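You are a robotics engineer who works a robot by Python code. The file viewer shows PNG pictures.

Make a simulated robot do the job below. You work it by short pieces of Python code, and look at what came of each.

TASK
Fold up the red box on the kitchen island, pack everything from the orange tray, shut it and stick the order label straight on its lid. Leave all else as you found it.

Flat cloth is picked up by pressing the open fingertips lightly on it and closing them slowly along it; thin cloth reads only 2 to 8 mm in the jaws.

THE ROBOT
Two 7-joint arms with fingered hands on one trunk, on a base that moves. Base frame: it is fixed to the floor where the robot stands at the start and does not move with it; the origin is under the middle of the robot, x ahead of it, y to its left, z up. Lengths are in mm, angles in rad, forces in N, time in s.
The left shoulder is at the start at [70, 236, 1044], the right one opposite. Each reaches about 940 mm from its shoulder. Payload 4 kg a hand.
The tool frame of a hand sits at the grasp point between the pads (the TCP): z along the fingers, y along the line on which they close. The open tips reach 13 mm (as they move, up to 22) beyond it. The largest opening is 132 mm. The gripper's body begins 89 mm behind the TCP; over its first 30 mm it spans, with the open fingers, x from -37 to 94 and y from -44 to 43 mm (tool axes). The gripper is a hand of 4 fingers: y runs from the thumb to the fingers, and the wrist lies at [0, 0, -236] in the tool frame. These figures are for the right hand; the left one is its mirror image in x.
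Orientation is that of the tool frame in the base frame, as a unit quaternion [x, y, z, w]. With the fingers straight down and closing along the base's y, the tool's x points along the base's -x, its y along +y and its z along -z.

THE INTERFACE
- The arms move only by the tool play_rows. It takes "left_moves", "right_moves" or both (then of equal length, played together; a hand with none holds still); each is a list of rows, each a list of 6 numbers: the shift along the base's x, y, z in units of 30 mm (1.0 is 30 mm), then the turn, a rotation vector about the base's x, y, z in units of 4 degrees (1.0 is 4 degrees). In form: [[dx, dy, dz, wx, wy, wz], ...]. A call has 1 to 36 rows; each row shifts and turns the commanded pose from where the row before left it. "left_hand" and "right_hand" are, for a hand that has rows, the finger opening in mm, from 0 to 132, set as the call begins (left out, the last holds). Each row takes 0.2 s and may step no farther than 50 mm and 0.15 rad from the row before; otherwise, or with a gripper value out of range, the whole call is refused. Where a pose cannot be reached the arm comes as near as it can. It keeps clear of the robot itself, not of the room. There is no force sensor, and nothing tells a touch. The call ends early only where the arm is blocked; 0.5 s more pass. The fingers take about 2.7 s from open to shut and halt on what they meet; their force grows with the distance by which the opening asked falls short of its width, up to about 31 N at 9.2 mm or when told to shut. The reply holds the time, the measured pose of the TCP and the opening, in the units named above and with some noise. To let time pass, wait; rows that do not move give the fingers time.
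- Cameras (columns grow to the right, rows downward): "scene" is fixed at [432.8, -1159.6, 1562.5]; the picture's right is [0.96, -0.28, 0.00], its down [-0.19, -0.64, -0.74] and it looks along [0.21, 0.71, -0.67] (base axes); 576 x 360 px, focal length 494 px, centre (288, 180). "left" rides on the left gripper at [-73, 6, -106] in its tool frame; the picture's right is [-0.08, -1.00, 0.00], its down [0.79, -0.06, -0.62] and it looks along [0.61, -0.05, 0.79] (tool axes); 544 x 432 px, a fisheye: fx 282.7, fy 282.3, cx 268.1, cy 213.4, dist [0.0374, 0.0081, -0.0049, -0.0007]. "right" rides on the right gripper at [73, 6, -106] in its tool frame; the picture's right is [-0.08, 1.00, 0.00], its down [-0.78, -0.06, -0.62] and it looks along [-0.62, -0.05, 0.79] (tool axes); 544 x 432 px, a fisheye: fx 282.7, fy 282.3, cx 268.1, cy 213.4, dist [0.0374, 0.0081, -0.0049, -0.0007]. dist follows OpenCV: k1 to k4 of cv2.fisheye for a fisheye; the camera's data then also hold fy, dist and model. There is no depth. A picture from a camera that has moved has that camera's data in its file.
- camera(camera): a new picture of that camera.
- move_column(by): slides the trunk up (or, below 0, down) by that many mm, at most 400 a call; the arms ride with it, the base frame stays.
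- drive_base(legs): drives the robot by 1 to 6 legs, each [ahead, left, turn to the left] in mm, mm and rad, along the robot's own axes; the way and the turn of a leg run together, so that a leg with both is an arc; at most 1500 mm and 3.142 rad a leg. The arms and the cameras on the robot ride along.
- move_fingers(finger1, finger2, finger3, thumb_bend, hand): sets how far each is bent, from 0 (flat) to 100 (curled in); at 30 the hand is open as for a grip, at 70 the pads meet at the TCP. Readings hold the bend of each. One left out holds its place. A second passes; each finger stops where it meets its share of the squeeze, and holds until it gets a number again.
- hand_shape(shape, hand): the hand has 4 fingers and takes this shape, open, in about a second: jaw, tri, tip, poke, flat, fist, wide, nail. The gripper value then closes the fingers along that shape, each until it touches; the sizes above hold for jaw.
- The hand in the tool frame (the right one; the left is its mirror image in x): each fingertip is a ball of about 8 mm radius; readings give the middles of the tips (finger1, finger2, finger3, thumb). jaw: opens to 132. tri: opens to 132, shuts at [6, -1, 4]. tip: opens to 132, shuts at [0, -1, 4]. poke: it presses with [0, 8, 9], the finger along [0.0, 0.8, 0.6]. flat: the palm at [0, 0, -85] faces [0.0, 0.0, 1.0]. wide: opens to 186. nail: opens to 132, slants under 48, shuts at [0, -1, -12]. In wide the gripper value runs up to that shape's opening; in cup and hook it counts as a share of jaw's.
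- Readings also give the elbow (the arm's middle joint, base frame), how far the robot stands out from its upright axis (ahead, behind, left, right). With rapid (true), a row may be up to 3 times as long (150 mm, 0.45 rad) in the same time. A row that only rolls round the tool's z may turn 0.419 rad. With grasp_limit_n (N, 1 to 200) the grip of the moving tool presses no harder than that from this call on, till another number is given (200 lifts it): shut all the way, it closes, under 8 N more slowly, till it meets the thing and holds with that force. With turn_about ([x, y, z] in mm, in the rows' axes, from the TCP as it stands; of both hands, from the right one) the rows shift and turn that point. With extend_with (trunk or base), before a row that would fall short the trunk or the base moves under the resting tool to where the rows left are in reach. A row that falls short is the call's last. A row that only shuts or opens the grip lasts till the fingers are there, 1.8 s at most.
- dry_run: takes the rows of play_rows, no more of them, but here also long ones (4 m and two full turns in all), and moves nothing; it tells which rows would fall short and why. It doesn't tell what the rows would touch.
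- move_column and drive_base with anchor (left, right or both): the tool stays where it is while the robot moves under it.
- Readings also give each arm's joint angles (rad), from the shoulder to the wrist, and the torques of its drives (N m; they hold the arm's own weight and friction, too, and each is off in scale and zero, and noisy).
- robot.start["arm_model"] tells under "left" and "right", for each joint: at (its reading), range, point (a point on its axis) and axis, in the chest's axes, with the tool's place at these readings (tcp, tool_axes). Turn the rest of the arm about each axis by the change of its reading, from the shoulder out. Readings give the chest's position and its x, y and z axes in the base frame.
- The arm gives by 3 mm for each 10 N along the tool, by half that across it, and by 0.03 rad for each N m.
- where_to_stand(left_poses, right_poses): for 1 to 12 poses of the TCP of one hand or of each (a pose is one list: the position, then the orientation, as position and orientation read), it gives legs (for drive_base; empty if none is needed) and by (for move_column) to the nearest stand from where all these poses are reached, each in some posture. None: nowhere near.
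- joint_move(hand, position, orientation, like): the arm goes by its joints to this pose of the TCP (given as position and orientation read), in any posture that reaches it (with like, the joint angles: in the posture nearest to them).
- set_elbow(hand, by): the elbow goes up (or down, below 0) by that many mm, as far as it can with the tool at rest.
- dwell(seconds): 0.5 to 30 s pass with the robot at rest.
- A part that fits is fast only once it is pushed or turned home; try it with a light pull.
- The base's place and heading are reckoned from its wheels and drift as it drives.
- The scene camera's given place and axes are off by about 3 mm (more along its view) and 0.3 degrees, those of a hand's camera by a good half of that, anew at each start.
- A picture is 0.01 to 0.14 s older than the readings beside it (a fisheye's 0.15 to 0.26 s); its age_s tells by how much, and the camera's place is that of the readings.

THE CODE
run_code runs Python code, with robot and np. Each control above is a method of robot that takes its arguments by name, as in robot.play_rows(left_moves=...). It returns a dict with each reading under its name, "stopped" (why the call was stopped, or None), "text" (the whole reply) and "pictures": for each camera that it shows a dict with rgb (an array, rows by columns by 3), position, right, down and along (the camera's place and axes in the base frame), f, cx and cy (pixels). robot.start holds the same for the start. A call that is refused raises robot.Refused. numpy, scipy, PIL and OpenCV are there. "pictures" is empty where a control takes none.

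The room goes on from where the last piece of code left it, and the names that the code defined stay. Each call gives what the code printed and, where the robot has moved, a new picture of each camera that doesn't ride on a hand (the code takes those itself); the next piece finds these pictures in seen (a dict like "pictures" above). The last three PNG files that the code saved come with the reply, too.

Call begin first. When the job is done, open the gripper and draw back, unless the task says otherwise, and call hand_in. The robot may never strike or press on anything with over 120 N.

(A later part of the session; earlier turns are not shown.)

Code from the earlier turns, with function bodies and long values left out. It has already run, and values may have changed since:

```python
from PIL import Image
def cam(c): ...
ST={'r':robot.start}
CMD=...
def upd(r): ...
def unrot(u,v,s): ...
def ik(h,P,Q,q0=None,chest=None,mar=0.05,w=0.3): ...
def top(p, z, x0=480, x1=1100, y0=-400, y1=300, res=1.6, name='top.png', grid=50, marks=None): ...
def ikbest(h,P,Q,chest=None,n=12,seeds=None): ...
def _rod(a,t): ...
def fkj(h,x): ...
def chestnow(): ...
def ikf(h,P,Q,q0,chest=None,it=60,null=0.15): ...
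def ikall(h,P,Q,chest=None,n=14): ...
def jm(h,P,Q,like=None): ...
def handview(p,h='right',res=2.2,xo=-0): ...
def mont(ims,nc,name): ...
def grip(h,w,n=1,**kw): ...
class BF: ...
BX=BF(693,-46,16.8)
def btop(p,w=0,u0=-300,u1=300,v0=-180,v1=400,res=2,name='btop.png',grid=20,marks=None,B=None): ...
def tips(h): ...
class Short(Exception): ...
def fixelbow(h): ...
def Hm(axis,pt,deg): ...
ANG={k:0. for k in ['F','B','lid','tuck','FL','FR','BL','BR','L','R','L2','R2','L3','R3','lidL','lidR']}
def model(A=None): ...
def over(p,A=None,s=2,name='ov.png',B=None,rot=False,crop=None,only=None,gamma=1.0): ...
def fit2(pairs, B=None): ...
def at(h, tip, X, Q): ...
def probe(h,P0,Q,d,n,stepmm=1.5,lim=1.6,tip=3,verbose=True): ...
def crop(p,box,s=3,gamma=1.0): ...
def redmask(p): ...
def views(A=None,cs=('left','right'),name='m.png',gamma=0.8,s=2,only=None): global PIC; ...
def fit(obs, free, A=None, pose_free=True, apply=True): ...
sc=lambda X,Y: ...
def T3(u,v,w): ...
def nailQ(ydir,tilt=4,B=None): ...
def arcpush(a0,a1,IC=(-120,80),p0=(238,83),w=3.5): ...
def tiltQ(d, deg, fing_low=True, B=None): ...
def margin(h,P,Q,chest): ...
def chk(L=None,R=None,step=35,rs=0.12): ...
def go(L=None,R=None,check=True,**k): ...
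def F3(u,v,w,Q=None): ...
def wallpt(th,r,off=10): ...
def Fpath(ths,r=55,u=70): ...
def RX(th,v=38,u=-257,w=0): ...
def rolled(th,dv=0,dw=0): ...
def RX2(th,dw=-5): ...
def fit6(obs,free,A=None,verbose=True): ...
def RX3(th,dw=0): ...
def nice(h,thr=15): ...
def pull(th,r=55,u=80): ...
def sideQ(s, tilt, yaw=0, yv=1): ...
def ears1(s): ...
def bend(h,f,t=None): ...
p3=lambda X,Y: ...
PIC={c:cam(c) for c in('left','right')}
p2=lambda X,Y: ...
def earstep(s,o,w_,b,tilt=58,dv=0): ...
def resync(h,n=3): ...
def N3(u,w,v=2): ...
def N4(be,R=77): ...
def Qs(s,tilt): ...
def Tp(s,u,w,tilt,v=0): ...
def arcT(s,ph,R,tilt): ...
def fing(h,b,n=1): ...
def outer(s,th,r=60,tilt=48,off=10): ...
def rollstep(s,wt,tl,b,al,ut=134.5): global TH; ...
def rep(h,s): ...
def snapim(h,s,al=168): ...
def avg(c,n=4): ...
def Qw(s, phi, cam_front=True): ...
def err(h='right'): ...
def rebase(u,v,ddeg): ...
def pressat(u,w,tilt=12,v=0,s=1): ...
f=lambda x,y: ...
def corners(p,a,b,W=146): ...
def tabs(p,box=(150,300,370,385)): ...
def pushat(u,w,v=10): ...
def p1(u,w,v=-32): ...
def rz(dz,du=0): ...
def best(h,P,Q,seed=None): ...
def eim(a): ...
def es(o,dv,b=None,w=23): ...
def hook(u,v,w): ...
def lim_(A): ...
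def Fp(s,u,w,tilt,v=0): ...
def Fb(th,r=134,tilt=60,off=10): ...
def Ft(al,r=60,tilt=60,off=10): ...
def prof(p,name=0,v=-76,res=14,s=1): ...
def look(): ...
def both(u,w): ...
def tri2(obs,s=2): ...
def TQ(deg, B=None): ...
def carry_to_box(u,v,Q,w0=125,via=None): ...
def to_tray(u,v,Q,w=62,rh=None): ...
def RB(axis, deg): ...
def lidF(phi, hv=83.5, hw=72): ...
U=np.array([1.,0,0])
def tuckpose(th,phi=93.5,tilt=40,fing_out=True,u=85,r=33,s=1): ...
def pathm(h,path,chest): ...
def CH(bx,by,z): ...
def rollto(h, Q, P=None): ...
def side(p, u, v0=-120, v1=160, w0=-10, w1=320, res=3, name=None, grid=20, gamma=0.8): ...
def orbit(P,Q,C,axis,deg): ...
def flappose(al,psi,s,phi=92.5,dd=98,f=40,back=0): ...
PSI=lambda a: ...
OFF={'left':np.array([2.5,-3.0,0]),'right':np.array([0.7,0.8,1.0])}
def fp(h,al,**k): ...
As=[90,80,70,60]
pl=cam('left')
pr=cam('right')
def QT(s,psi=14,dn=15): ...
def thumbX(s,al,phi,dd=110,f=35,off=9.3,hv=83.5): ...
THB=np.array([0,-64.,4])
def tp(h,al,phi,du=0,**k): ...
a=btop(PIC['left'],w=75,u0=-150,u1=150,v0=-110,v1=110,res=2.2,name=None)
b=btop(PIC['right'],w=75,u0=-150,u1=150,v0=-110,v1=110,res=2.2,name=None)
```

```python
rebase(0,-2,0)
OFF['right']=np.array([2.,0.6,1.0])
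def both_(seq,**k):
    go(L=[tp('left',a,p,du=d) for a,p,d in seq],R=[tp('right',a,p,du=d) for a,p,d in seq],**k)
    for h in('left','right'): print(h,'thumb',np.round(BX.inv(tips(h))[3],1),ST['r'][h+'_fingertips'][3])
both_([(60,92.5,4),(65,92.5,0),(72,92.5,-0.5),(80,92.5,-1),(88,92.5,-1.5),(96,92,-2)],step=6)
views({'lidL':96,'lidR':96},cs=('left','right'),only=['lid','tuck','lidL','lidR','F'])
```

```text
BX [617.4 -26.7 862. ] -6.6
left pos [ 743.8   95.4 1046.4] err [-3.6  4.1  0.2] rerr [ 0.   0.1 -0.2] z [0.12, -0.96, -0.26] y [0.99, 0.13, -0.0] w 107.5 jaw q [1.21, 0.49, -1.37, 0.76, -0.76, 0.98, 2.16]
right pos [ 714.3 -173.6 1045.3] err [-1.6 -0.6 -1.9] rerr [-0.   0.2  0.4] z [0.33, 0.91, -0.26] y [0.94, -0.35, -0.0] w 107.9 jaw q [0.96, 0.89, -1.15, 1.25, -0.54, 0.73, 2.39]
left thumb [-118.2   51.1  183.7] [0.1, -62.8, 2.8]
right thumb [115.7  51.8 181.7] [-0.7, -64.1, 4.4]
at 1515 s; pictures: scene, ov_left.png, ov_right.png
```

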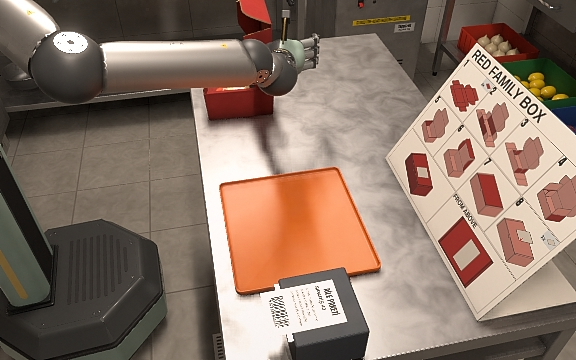

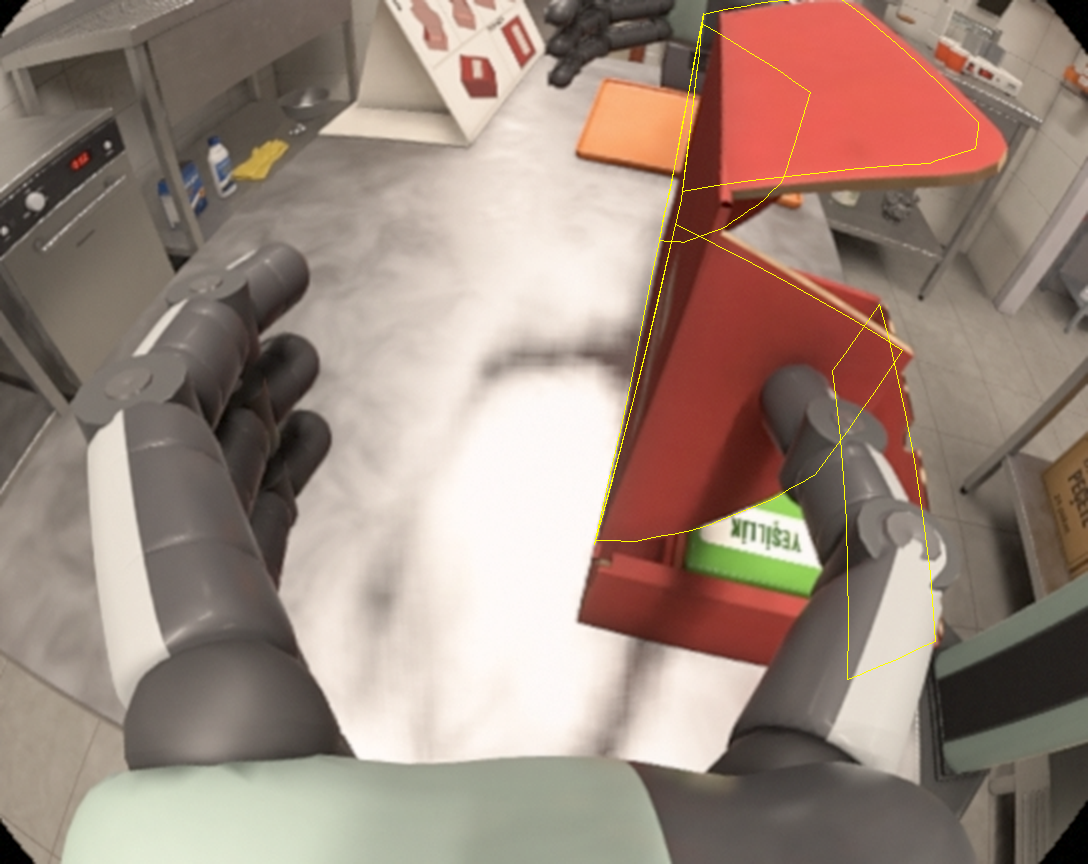

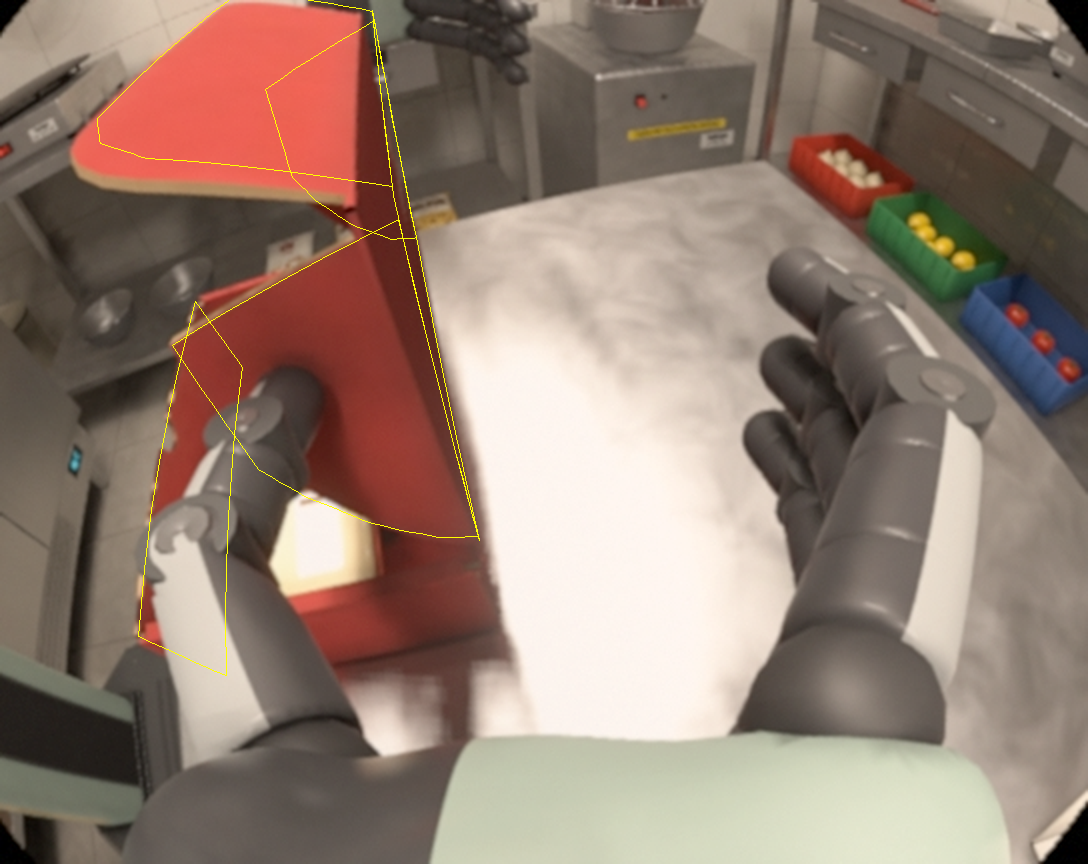

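```python
pl,pr=PIC['left'],PIC['right']
def N2(x,y): return np.array([(x+.5)/2-.5,(y+.5)/2-.5])
obs=[(pl,N2(912,354),'lidL',5),(pl,N2(722,234),'lidL',6),(pl,N2(724,196),'tuck',0),(pl,N2(722,14),'tuck',1),(pl,N2(580,621),'base',3),
     (pr,N2(172,345),'lidR',5),(pr,N2(354,238),'lidR',6),(pr,N2(356,203),'tuck',1),(pr,N2(362,12),'tuck',0),(pr,N2(500,630),'base',2)]
o=fit(obs,['lid','lidL','lidR'],A={'lidL':96,'lidR':96},apply=False)
o2=fit(obs,['lid','lidL','lidR'],A={'lidL':96,'lidR':96},apply=False,pose_free=False)
```

```text
res [1.3, -0.6, -2.0, -2.7, 1.1, 0.2, -1.1, 1.7, -2.0, 0.5, -2.4, -1.3, 2.9, -0.9, -2.5, -0.1, -3.6, 2.3, 0.8, -0.9]
pose [617.  -29.6  -6.5] {'lid': np.float64(4.3), 'lidL': np.float64(98.6), 'lidR': np.float64(105.0)}
res [0.4, -0.2, -2.8, 0.4, 0.5, 3.0, -0.8, 2.2, -3.0, 2.8, -3.2, -1.6, 2.1, -4.0, -3.1, -2.9, -3.3, 1.8, 0.0, -3.3]
pose [617.4 -26.7  -6.6] {'lid': np.float64(4.4), 'lidL': np.float64(100.7), 'lidR': np.float64(103.0)}
at 1515 s; pictures: none, as the robot has not moved
```

```python
Hh=BX.P(0,83,72)
C0={'left':(CMD['left'][0]+BX.D(-1.0,0,0),CMD['left'][1]),'right':(CMD['right'][0]+BX.D(3.0,0,0),CMD['right'][1])}
def lw(h,dphi,du=0):
    s=1 if h=='right' else -1
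    P,Q=C0[h];X=P+Q.apply(THB)-OFF[h];X=Hh+RB((1,0,0),dphi).apply(X-Hh)+BX.D(s*du,0,0);return X-Q.apply(THB)+OFF[h],Q
def lower(ds,**k):
    go(L=[lw('left',d) for d in ds],R=[lw('right',d) for d in ds],step=8,**k)
    for h in('left','right'): print(h,'thumb',np.round(BX.inv(tips(h))[3],1),ST['r'][h+'_fingertips'][3])
lower([0,3,6,9,12,15,18,21,24])
views({'lid':28,'lidL':97,'lidR':97},cs=('left','right'),only=['lid','tuck','lidL','lidR','F','base'])
```

```text
left pos [ 704.3   98.8 1024.4] err [-1.   1.6  0.6] rerr [0.1 0.2 0. ] z [0.12, -0.96, -0.26] y [0.99, 0.13, -0.0] w 108.0 jaw q [1.07, 0.62, -1.24, 1.0, -0.77, 0.85, 2.15]
right pos [ 673.5 -171.2 1023. ] err [ 0.1 -0.1 -1.8] rerr [0.  0.3 0.2] z [0.33, 0.91, -0.26] y [0.94, -0.35, -0.01] w 108.8 jaw q [0.83, 0.96, -1.1, 1.4, -0.47, 0.67, 2.39]
left thumb [-114.4   11.5  160.8] [0.4, -63.5, 5.3]
right thumb [117.9  11.  159.5] [-0.7, -64.1, 4.4]
at 1518 s; pictures: scene, ov_left.png, ov_right.png
```

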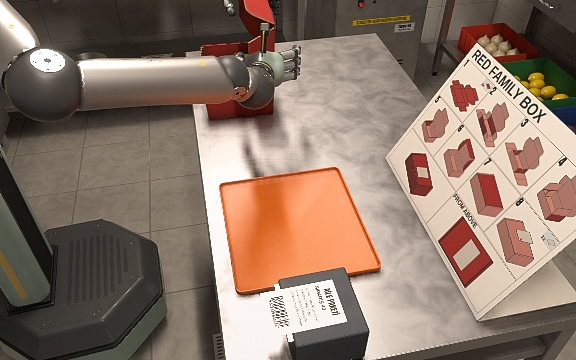

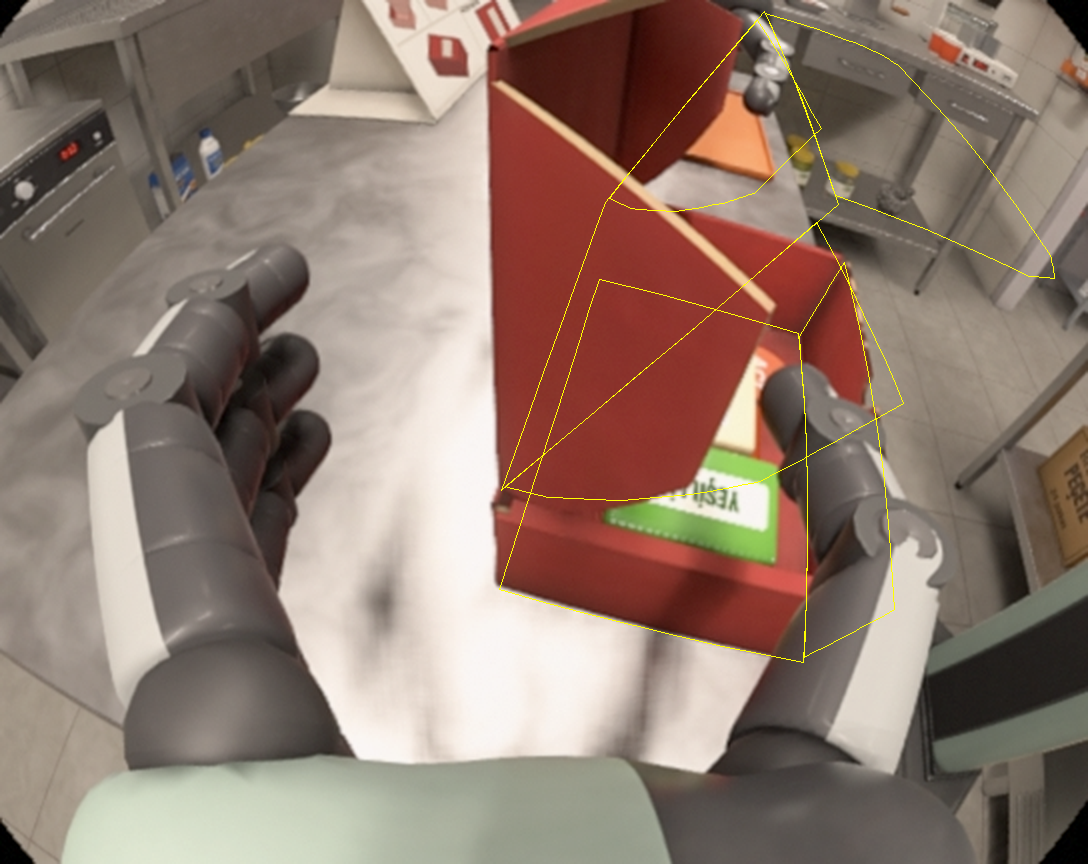

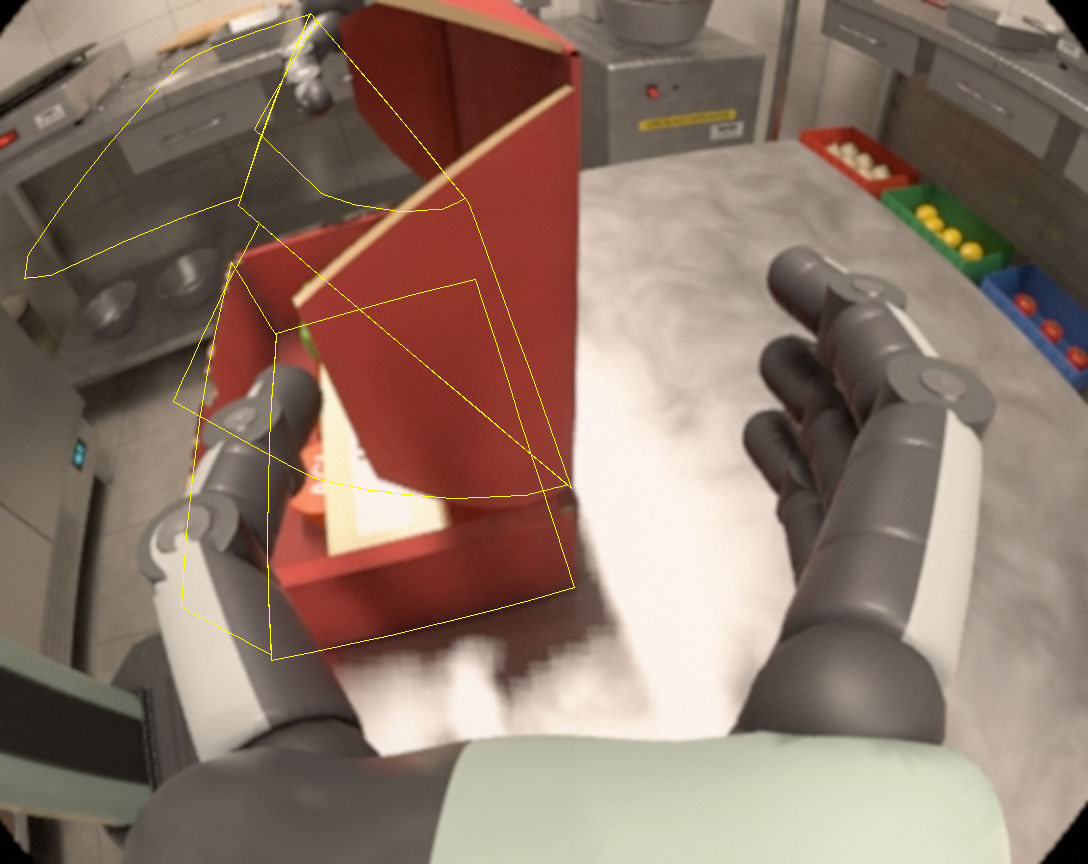

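```python
go(L=[(CMD['left'][0]+BX.D(0,-10,0),None),(CMD['left'][0]+BX.D(-80,-10,10),None)],R=[(CMD['right'][0]+BX.D(0,-10,0),None),(CMD['right'][0]+BX.D(80,-10,10),None)],step=15)
upd(robot.play_rows(left_moves=[[0.]*6]*8,right_moves=[[0.]*6]*8,left_hand=24,right_hand=24))
for h in('left','right'): print(ST['r'][h+'_fingertips'])
THB2=np.array([0,-21.5,3.5])
def sp(h,phi,u=118,nn=-31,dd=102,dn=55,psi=-5,hv=83):
    s=1 if h=='right' else -1
    H,d,n=lidF(phi,hv);a=np.radians(psi);b=np.radians(dn)
    z=-s*U*np.cos(a)*np.cos(b)+n*np.sin(a)*np.cos(b)-d*np.sin(b); y=s*U*np.sin(a)+n*np.cos(a)
    Q=BX.Q(z,y);X=H+d*dd+s*u*U+n*nn
    return BX.P(*X)-Q.apply(THB2)+OFF[h],Q
for dn in(45,55):
  for h in('left','right'):
    ms,xs=pathm(h,[sp(h,92,u=190,dn=dn),sp(h,92,dn=dn)]+[sp(h,p,dn=dn) for p in(75,60,45,28)],chestnow());print(dn,h,np.round(ms,2),np.round(xs[0],1),np.round(xs[-1],1))
views({'lid':1,'lidL':65,'lidR':68},cs=('left','right'),only=['lid','tuck','lidL','lidR','F','base'])
```

```text
left pos [ 701.3  181.  1034.1] err [-3.3  3.2  0.3] rerr [0.1 0.2 0. ] z [0.12, -0.96, -0.26] y [0.99, 0.13, -0.0] w 108.0 jaw q [1.16, 0.71, -1.37, 0.92, -0.78, 1.04, 2.11]
right pos [ 654.9 -249.1 1033.8] err [ 0.6  0.3 -1. ] rerr [0.  0.3 0.2] z [0.33, 0.91, -0.26] y [0.94, -0.35, -0.01] w 108.8 jaw q [0.83, 1.09, -1.11, 1.37, -0.49, 0.83, 2.37]
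[[-23.5, 20.1, 5.1], [0.1, 20.3, 5.5], [23.0, 19.4, 5.3], [-0.3, -21.9, 3.0]]
[[23.4, 19.6, 5.5], [-0.2, 18.6, 5.2], [-23.3, 20.1, 5.3], [0.2, -22.0, 3.5]]
45 left [0.3 0.5 0.7 0.9 0.8 0.7] [ 1.6  0.3 -2.2  0.6 -0.7  1.3  2.2] [ 0.9  1.  -1.6  1.8 -0.   0.1  1.4]
45 right [0.6 0.6 0.7 0.7 0.5 0.5] [ 1.6  0.8 -1.9  1.1 -0.9  0.9  2.2] [ 0.8  1.2 -1.6  2.   0.2 -0.1  1.4]
55 left [0.3 0.4 0.6 0.8 0.7 0.6] [ 1.7  0.3 -2.3  0.7 -0.8  1.1  2.2] [ 0.9  1.  -1.6  1.9  0.  -0.2  1.4]
55 right [0.5 0.5 0.7 0.6 0.4 0.4] [ 1.7  0.7 -2.   1.2 -1.   0.8  2.2] [ 0.8  1.1 -1.6  2.1  0.3 -0.4  1.3]
at 1524 s; pictures: scene, ov_left.png, ov_right.png
```

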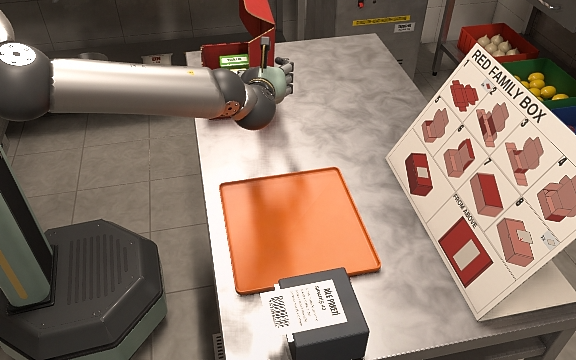

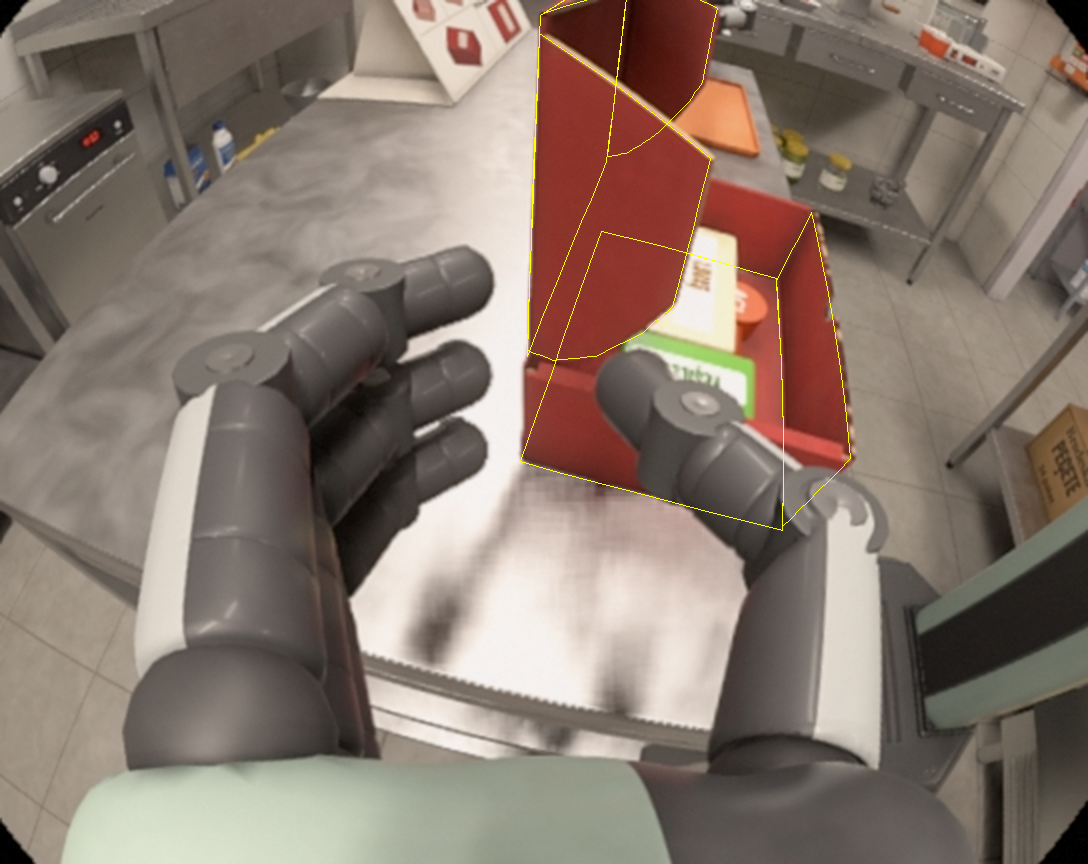

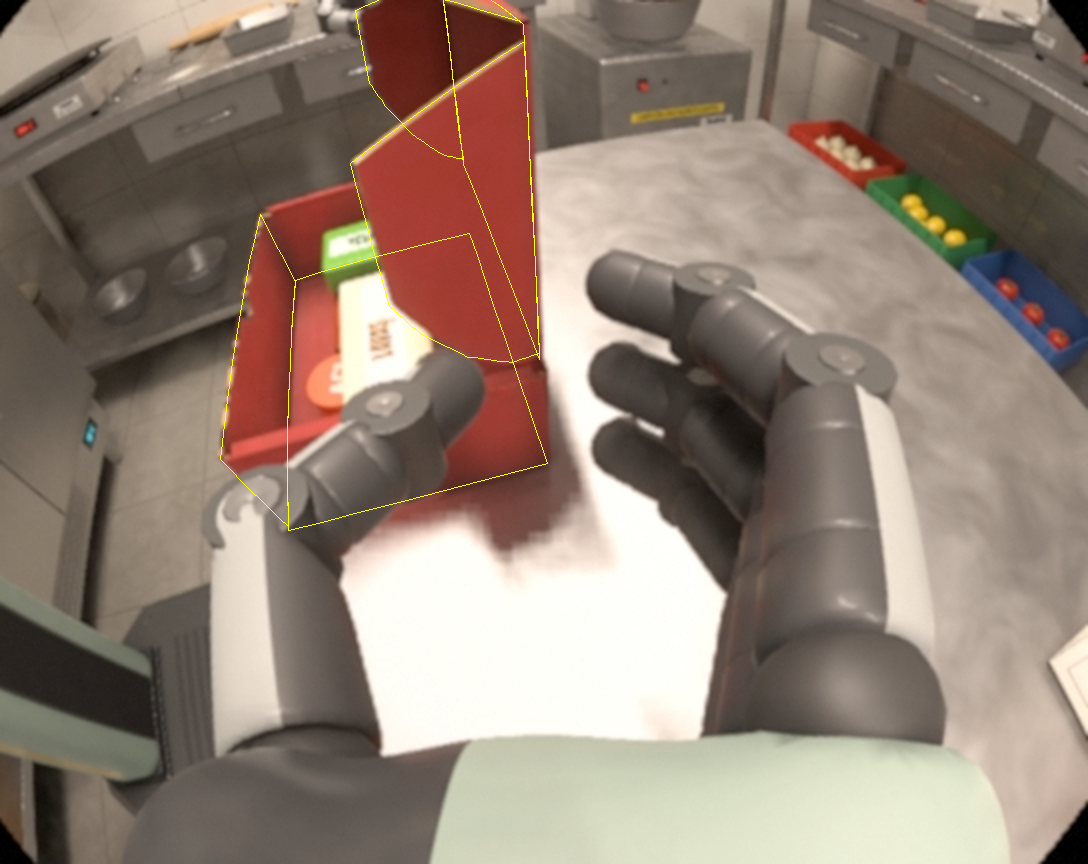

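```python
ANG['lidL']=65;ANG['lidR']=68
K=dict(dn=52,nn=-27)
go(L=[sp('left',92.5,u=200,**K)],R=[sp('right',92.5,u=200,**K)],step=20,quiet=True);nice('left');nice('right')
go(L=[sp('left',92.5,u=150,**K)],R=[sp('right',92.5,u=150,**K)],step=12)
for h in('left','right'): print(np.round(BX.inv(tips(h)),1).tolist())
views(cs=('left','right'),only=['lid','tuck','lidL','lidR','F','base'])
```

```text
elbow right 27 [1.7, 0.73, -2.0, 1.12, -0.97, 0.84, 2.2]
left pos [ 716.2  111.9 1038.6] err [-2.7  1.8 -0.3] rerr [ 0.1  0.  -0. ] z [-0.16, -0.6, -0.79] y [0.98, -0.2, -0.04] w 24.4 jaw q [1.65, 0.22, -2.14, 0.65, -0.98, 1.12, 2.08]
right pos [ 683.4 -185.9 1038.9] err [-0.4 -1.1 -1. ] rerr [-0.2  0.6 -0. ] z [-0.02, 0.62, -0.79] y [1.0, -0.03, -0.05] w 24.1 jaw q [1.66, 0.68, -1.91, 1.16, -0.96, 0.75, 2.28]
[[-125.7, 100.7, 186.2], [-144.0, 101.9, 171.3], [-162.2, 102.0, 157.4], [-148.9, 60.1, 175.4]]
[[127.1, 101.9, 185.9], [145.9, 101.8, 171.7], [164.0, 104.1, 157.3], [150.2, 61.6, 175.4]]
at 1529 s; pictures: scene, ov_left.png, ov_right.png
```

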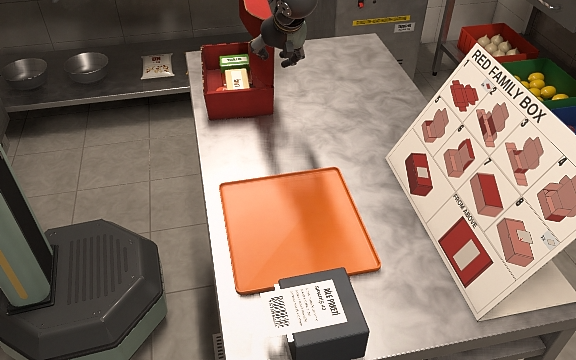

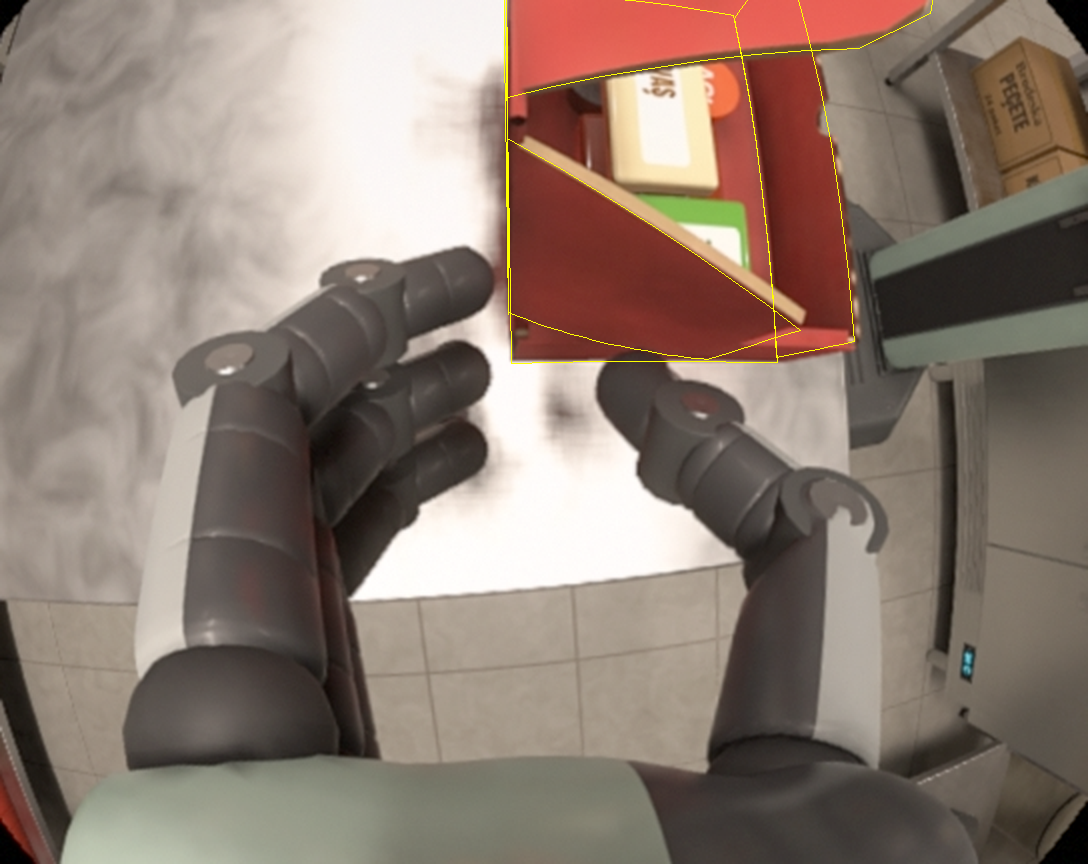

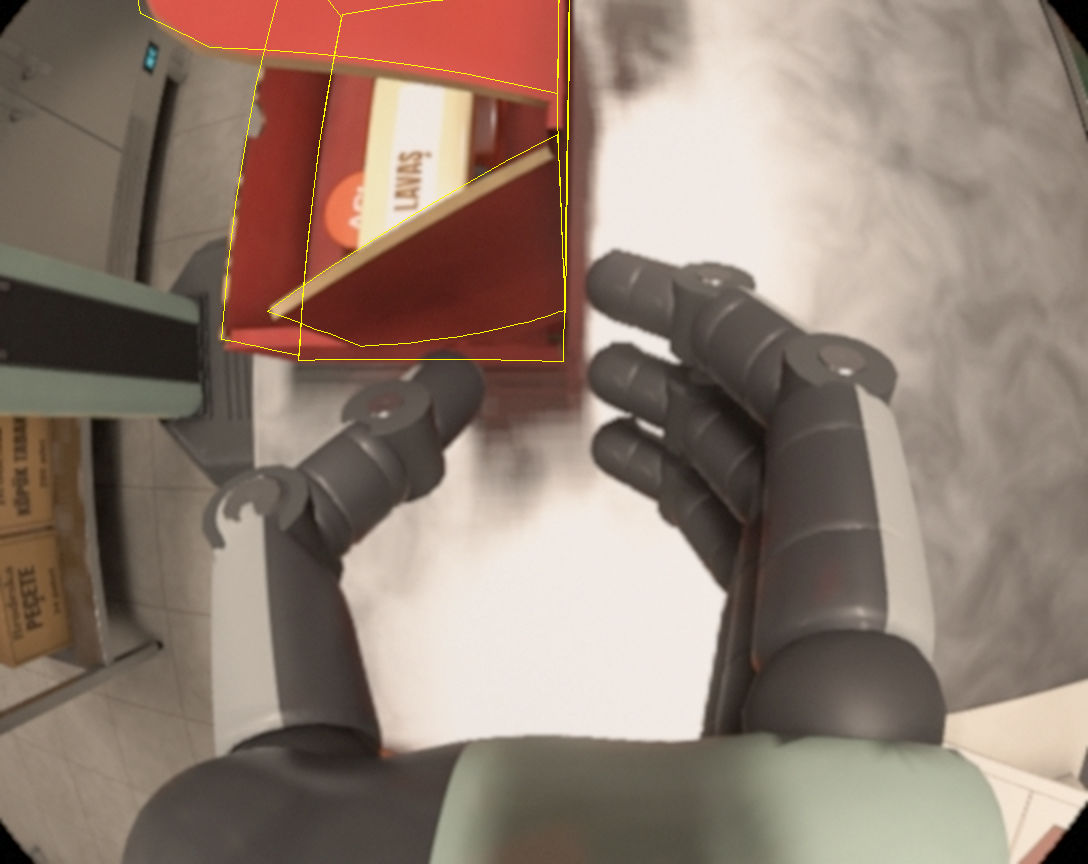

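```python
def strad(seq,**k):
    go(L=[sp('left',p,u=u+DU['left'],**K) for p,u in seq],R=[sp('right',p,u=u+DU['right'],**K) for p,u in seq],**k)
    for h in('left','right'): print(h,np.round(BX.inv(tips(h))[[0,3]],1).tolist(),np.array(ST['r'][h+'_fingertips'])[[0,3]].tolist())
DU={'left':0.5,'right':0}
strad([(92.5,135),(92.5,125),(91,119.5),(88,119.5)],step=5)
views({'lid':3,'lidL':95,'lidR':95},cs=('left','right'),only=['lid','lidL','lidR'])
```

```text
left pos [ 704.2   84.5 1038.5] err [-3.   3.2 -0. ] rerr [0.4 0.1 0.2] z [-0.1, -0.6, -0.79] y [0.98, -0.2, 0.03] w 23.0 jaw q [1.62, 0.35, -1.89, 0.91, -1.01, 0.8, 2.1]
right pos [ 679.3 -155.3 1037.4] err [ 0.2 -1.7 -2.1] rerr [-0.   0.2 -0.1] z [0.04, 0.61, -0.79] y [1.0, -0.03, 0.03] w 22.4 jaw q [1.62, 0.74, -1.82, 1.31, -0.9, 0.59, 2.35]
left [[-97.1, 91.3, 187.4], [-119.7, 52.6, 172.5]] [[-23.5, 20.1, 5.1], [0.1, -20.8, 4.1]]
right [[97.2, 93.5, 186.0], [120.0, 53.8, 172.0]] [[23.4, 19.6, 5.5], [0.4, -22.4, 3.7]]
at 1531 s; pictures: scene, ov_left.png, ov_right.png
```

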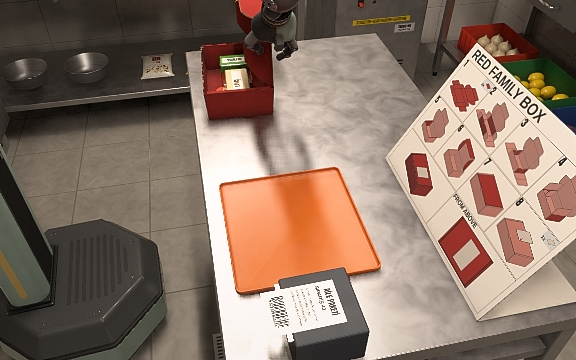

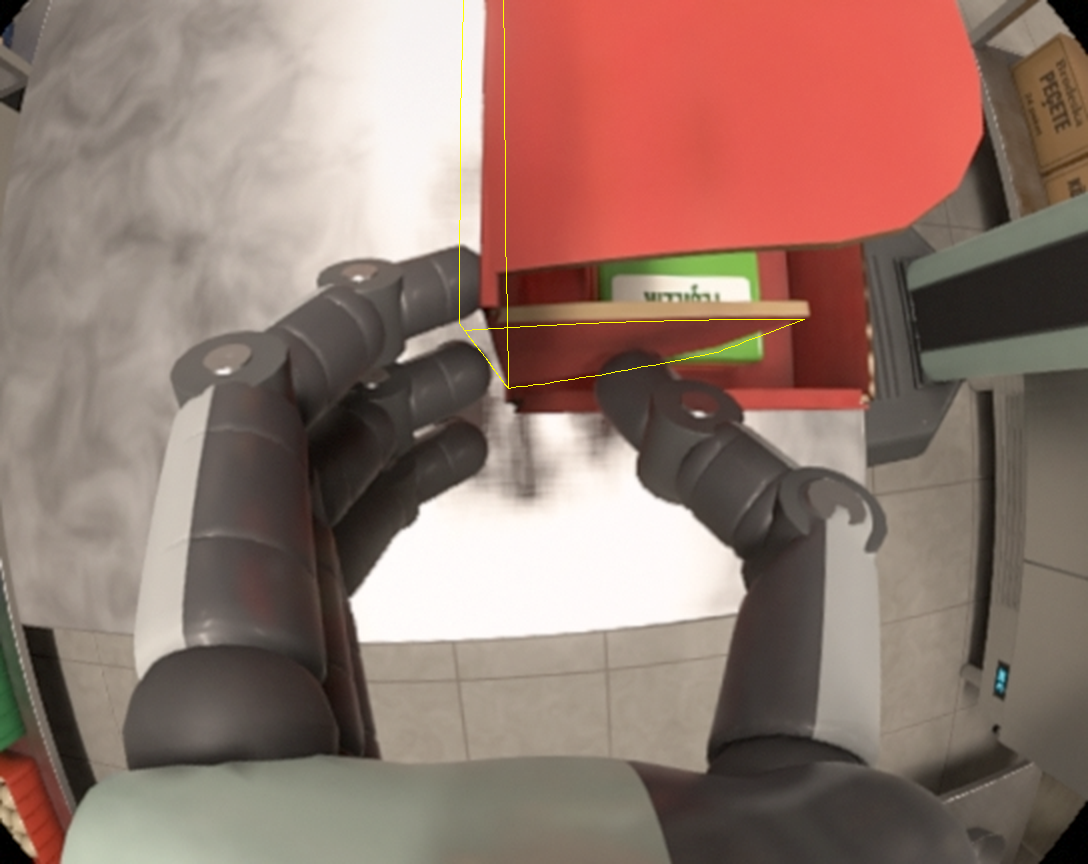

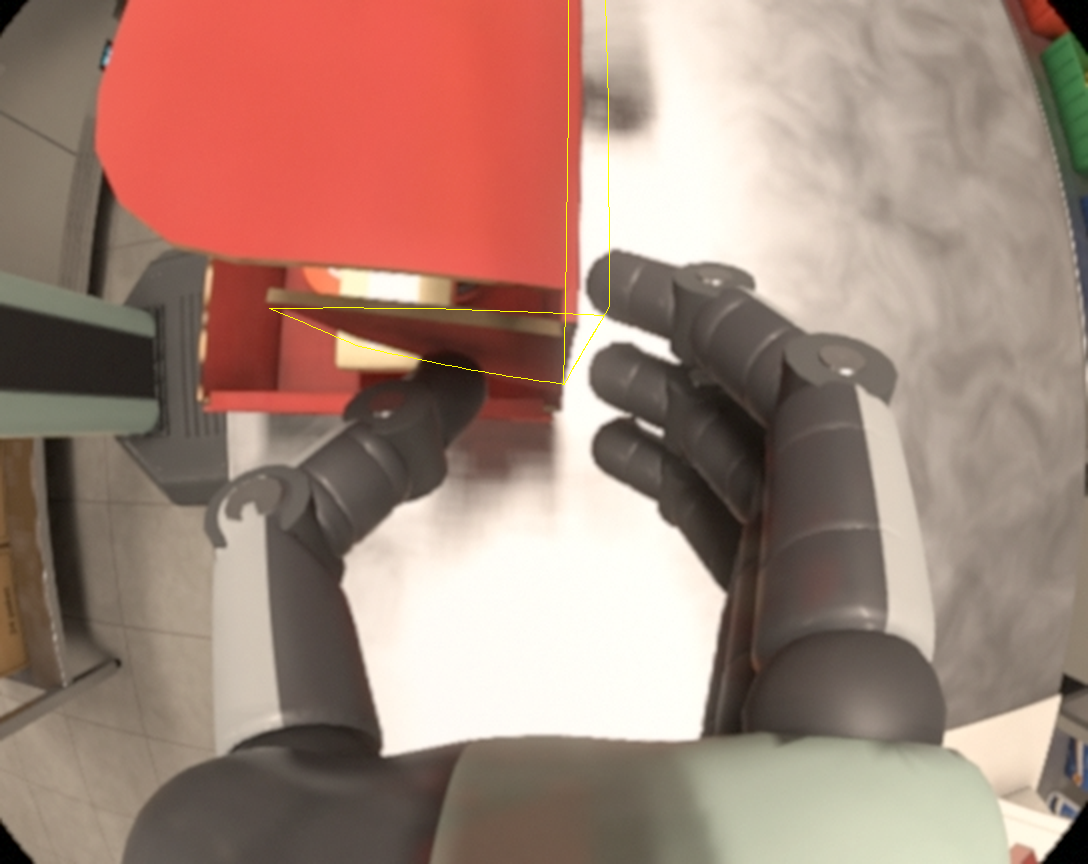

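```python
strad([(p,119.5) for p in np.arange(85,59,-3.)],step=8,rs=0.06)
views({'lid':30,'lidL':96,'lidR':96},cs=('left','right'),only=['lid','lidL','lidR','F'])
```

```text
left pos [ 657.6   89.8 1025. ] err [-3.5  3.2  2. ] rerr [-0.1 -0.1  0.2] z [0.27, -0.65, -0.71] y [0.86, -0.18, 0.48] w 22.2 jaw q [1.45, 0.81, -1.68, 1.66, -0.65, 0.16, 2.06]
right pos [ 633.1 -148.9 1022. ] err [ 0.1 -0.7 -2. ] rerr [-0.   0.1  0.1] z [0.4, 0.57, -0.72] y [0.88, -0.01, 0.48] w 22.9 jaw q [1.52, 1.05, -1.81, 1.89, -0.54, 0.0, 2.21]
left [[-96.8, 38.9, 180.1], [-120.3, 11.1, 152.5]] [[-22.7, 21.0, 6.4], [-0.2, -18.5, 2.3]]
right [[96.1, 40.1, 177.3], [119.0, 11.2, 146.8]] [[23.4, 19.6, 5.5], [0.4, -22.4, 3.7]]
at 1533 s; pictures: scene, ov_left.png, ov_right.png
```

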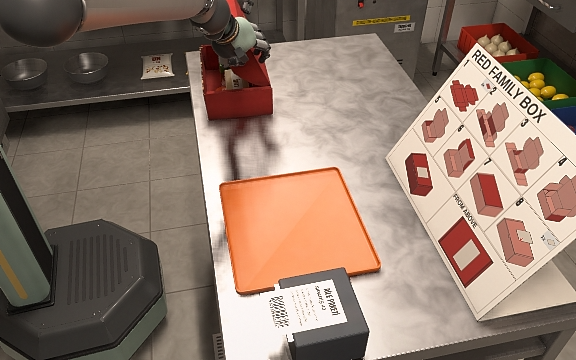

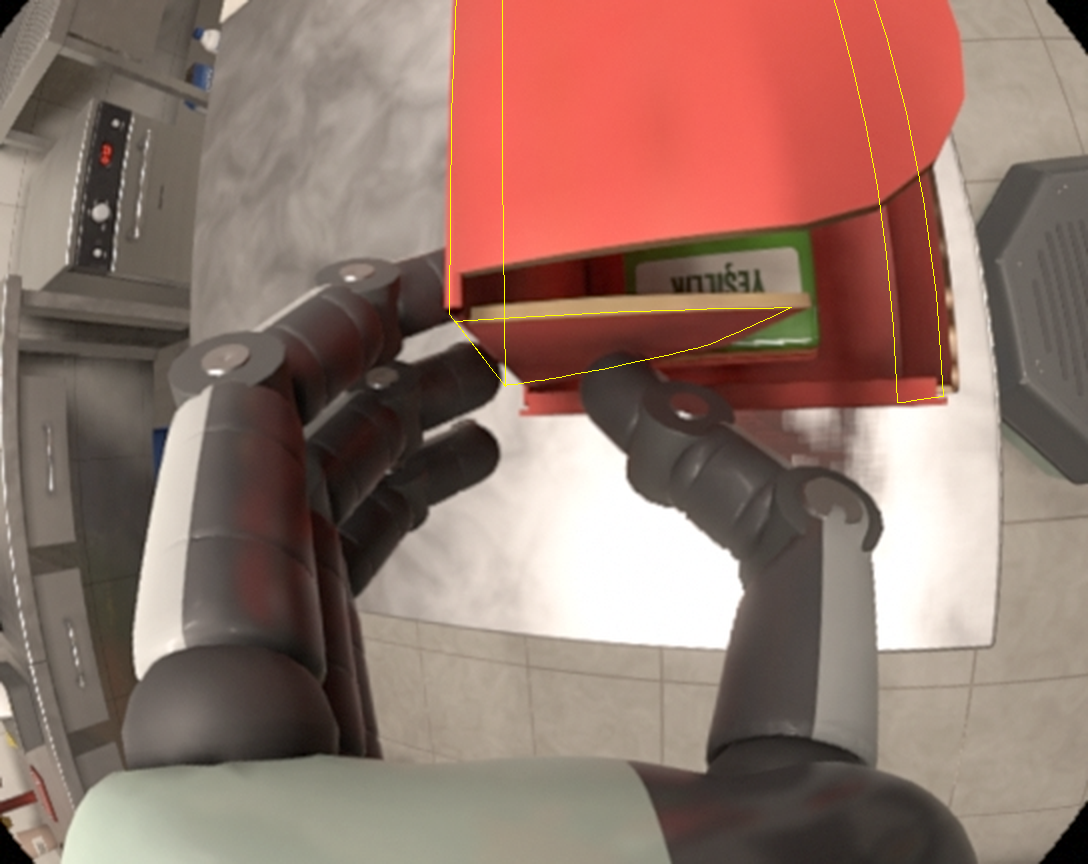

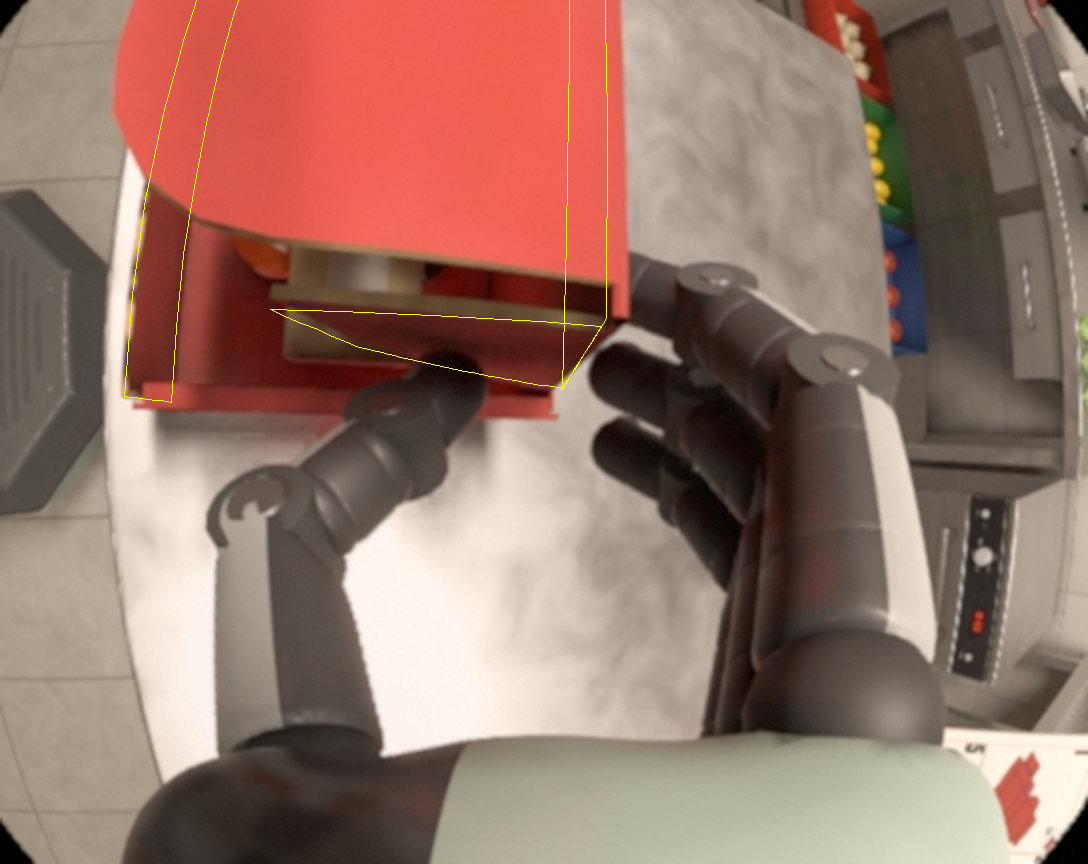

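```python
strad([(p,119.5) for p in np.arange(58,35.5,-2.75)],step=8,rs=0.06)
views({'lid':54,'lidL':96,'lidR':96},cs=('left','right'),only=['lid','lidL','lidR','F'])
ps=cam('scene'); Image.fromarray(ps['rgb']).crop((160,10,320,140)).resize((1120,910),Image.LANCZOS).save('s.png')
```

```text
left pos [623.4  95.  991.6] err [-5.5  4.6  0.4] rerr [0.  0.1 0.3] z [0.53, -0.68, -0.51] y [0.57, -0.15, 0.8] w 22.8 jaw q [1.22, 0.98, -1.75, 1.92, -0.12, -0.15, 1.62]
right pos [ 600.4 -144.7  991.5] err [-0.4 -0.2 -0.7] rerr [-0.4  0.2  0.1] z [0.67, 0.54, -0.51] y [0.59, 0.03, 0.8] w 22.9 jaw q [1.28, 1.16, -1.94, 2.09, 0.06, -0.34, 1.66]
left [[-98.0, -3.9, 150.2], [-120.6, -17.8, 111.1]] [[-22.7, 21.0, 6.4], [-0.3, -20.5, 4.1]]
right [[95.6, -1.2, 149.5], [118.7, -14.5, 109.7]] [[23.4, 19.6, 5.5], [0.4, -22.4, 3.7]]
at 1536 s; pictures: scene, ov_left.png, ov_right.png, s.png
```

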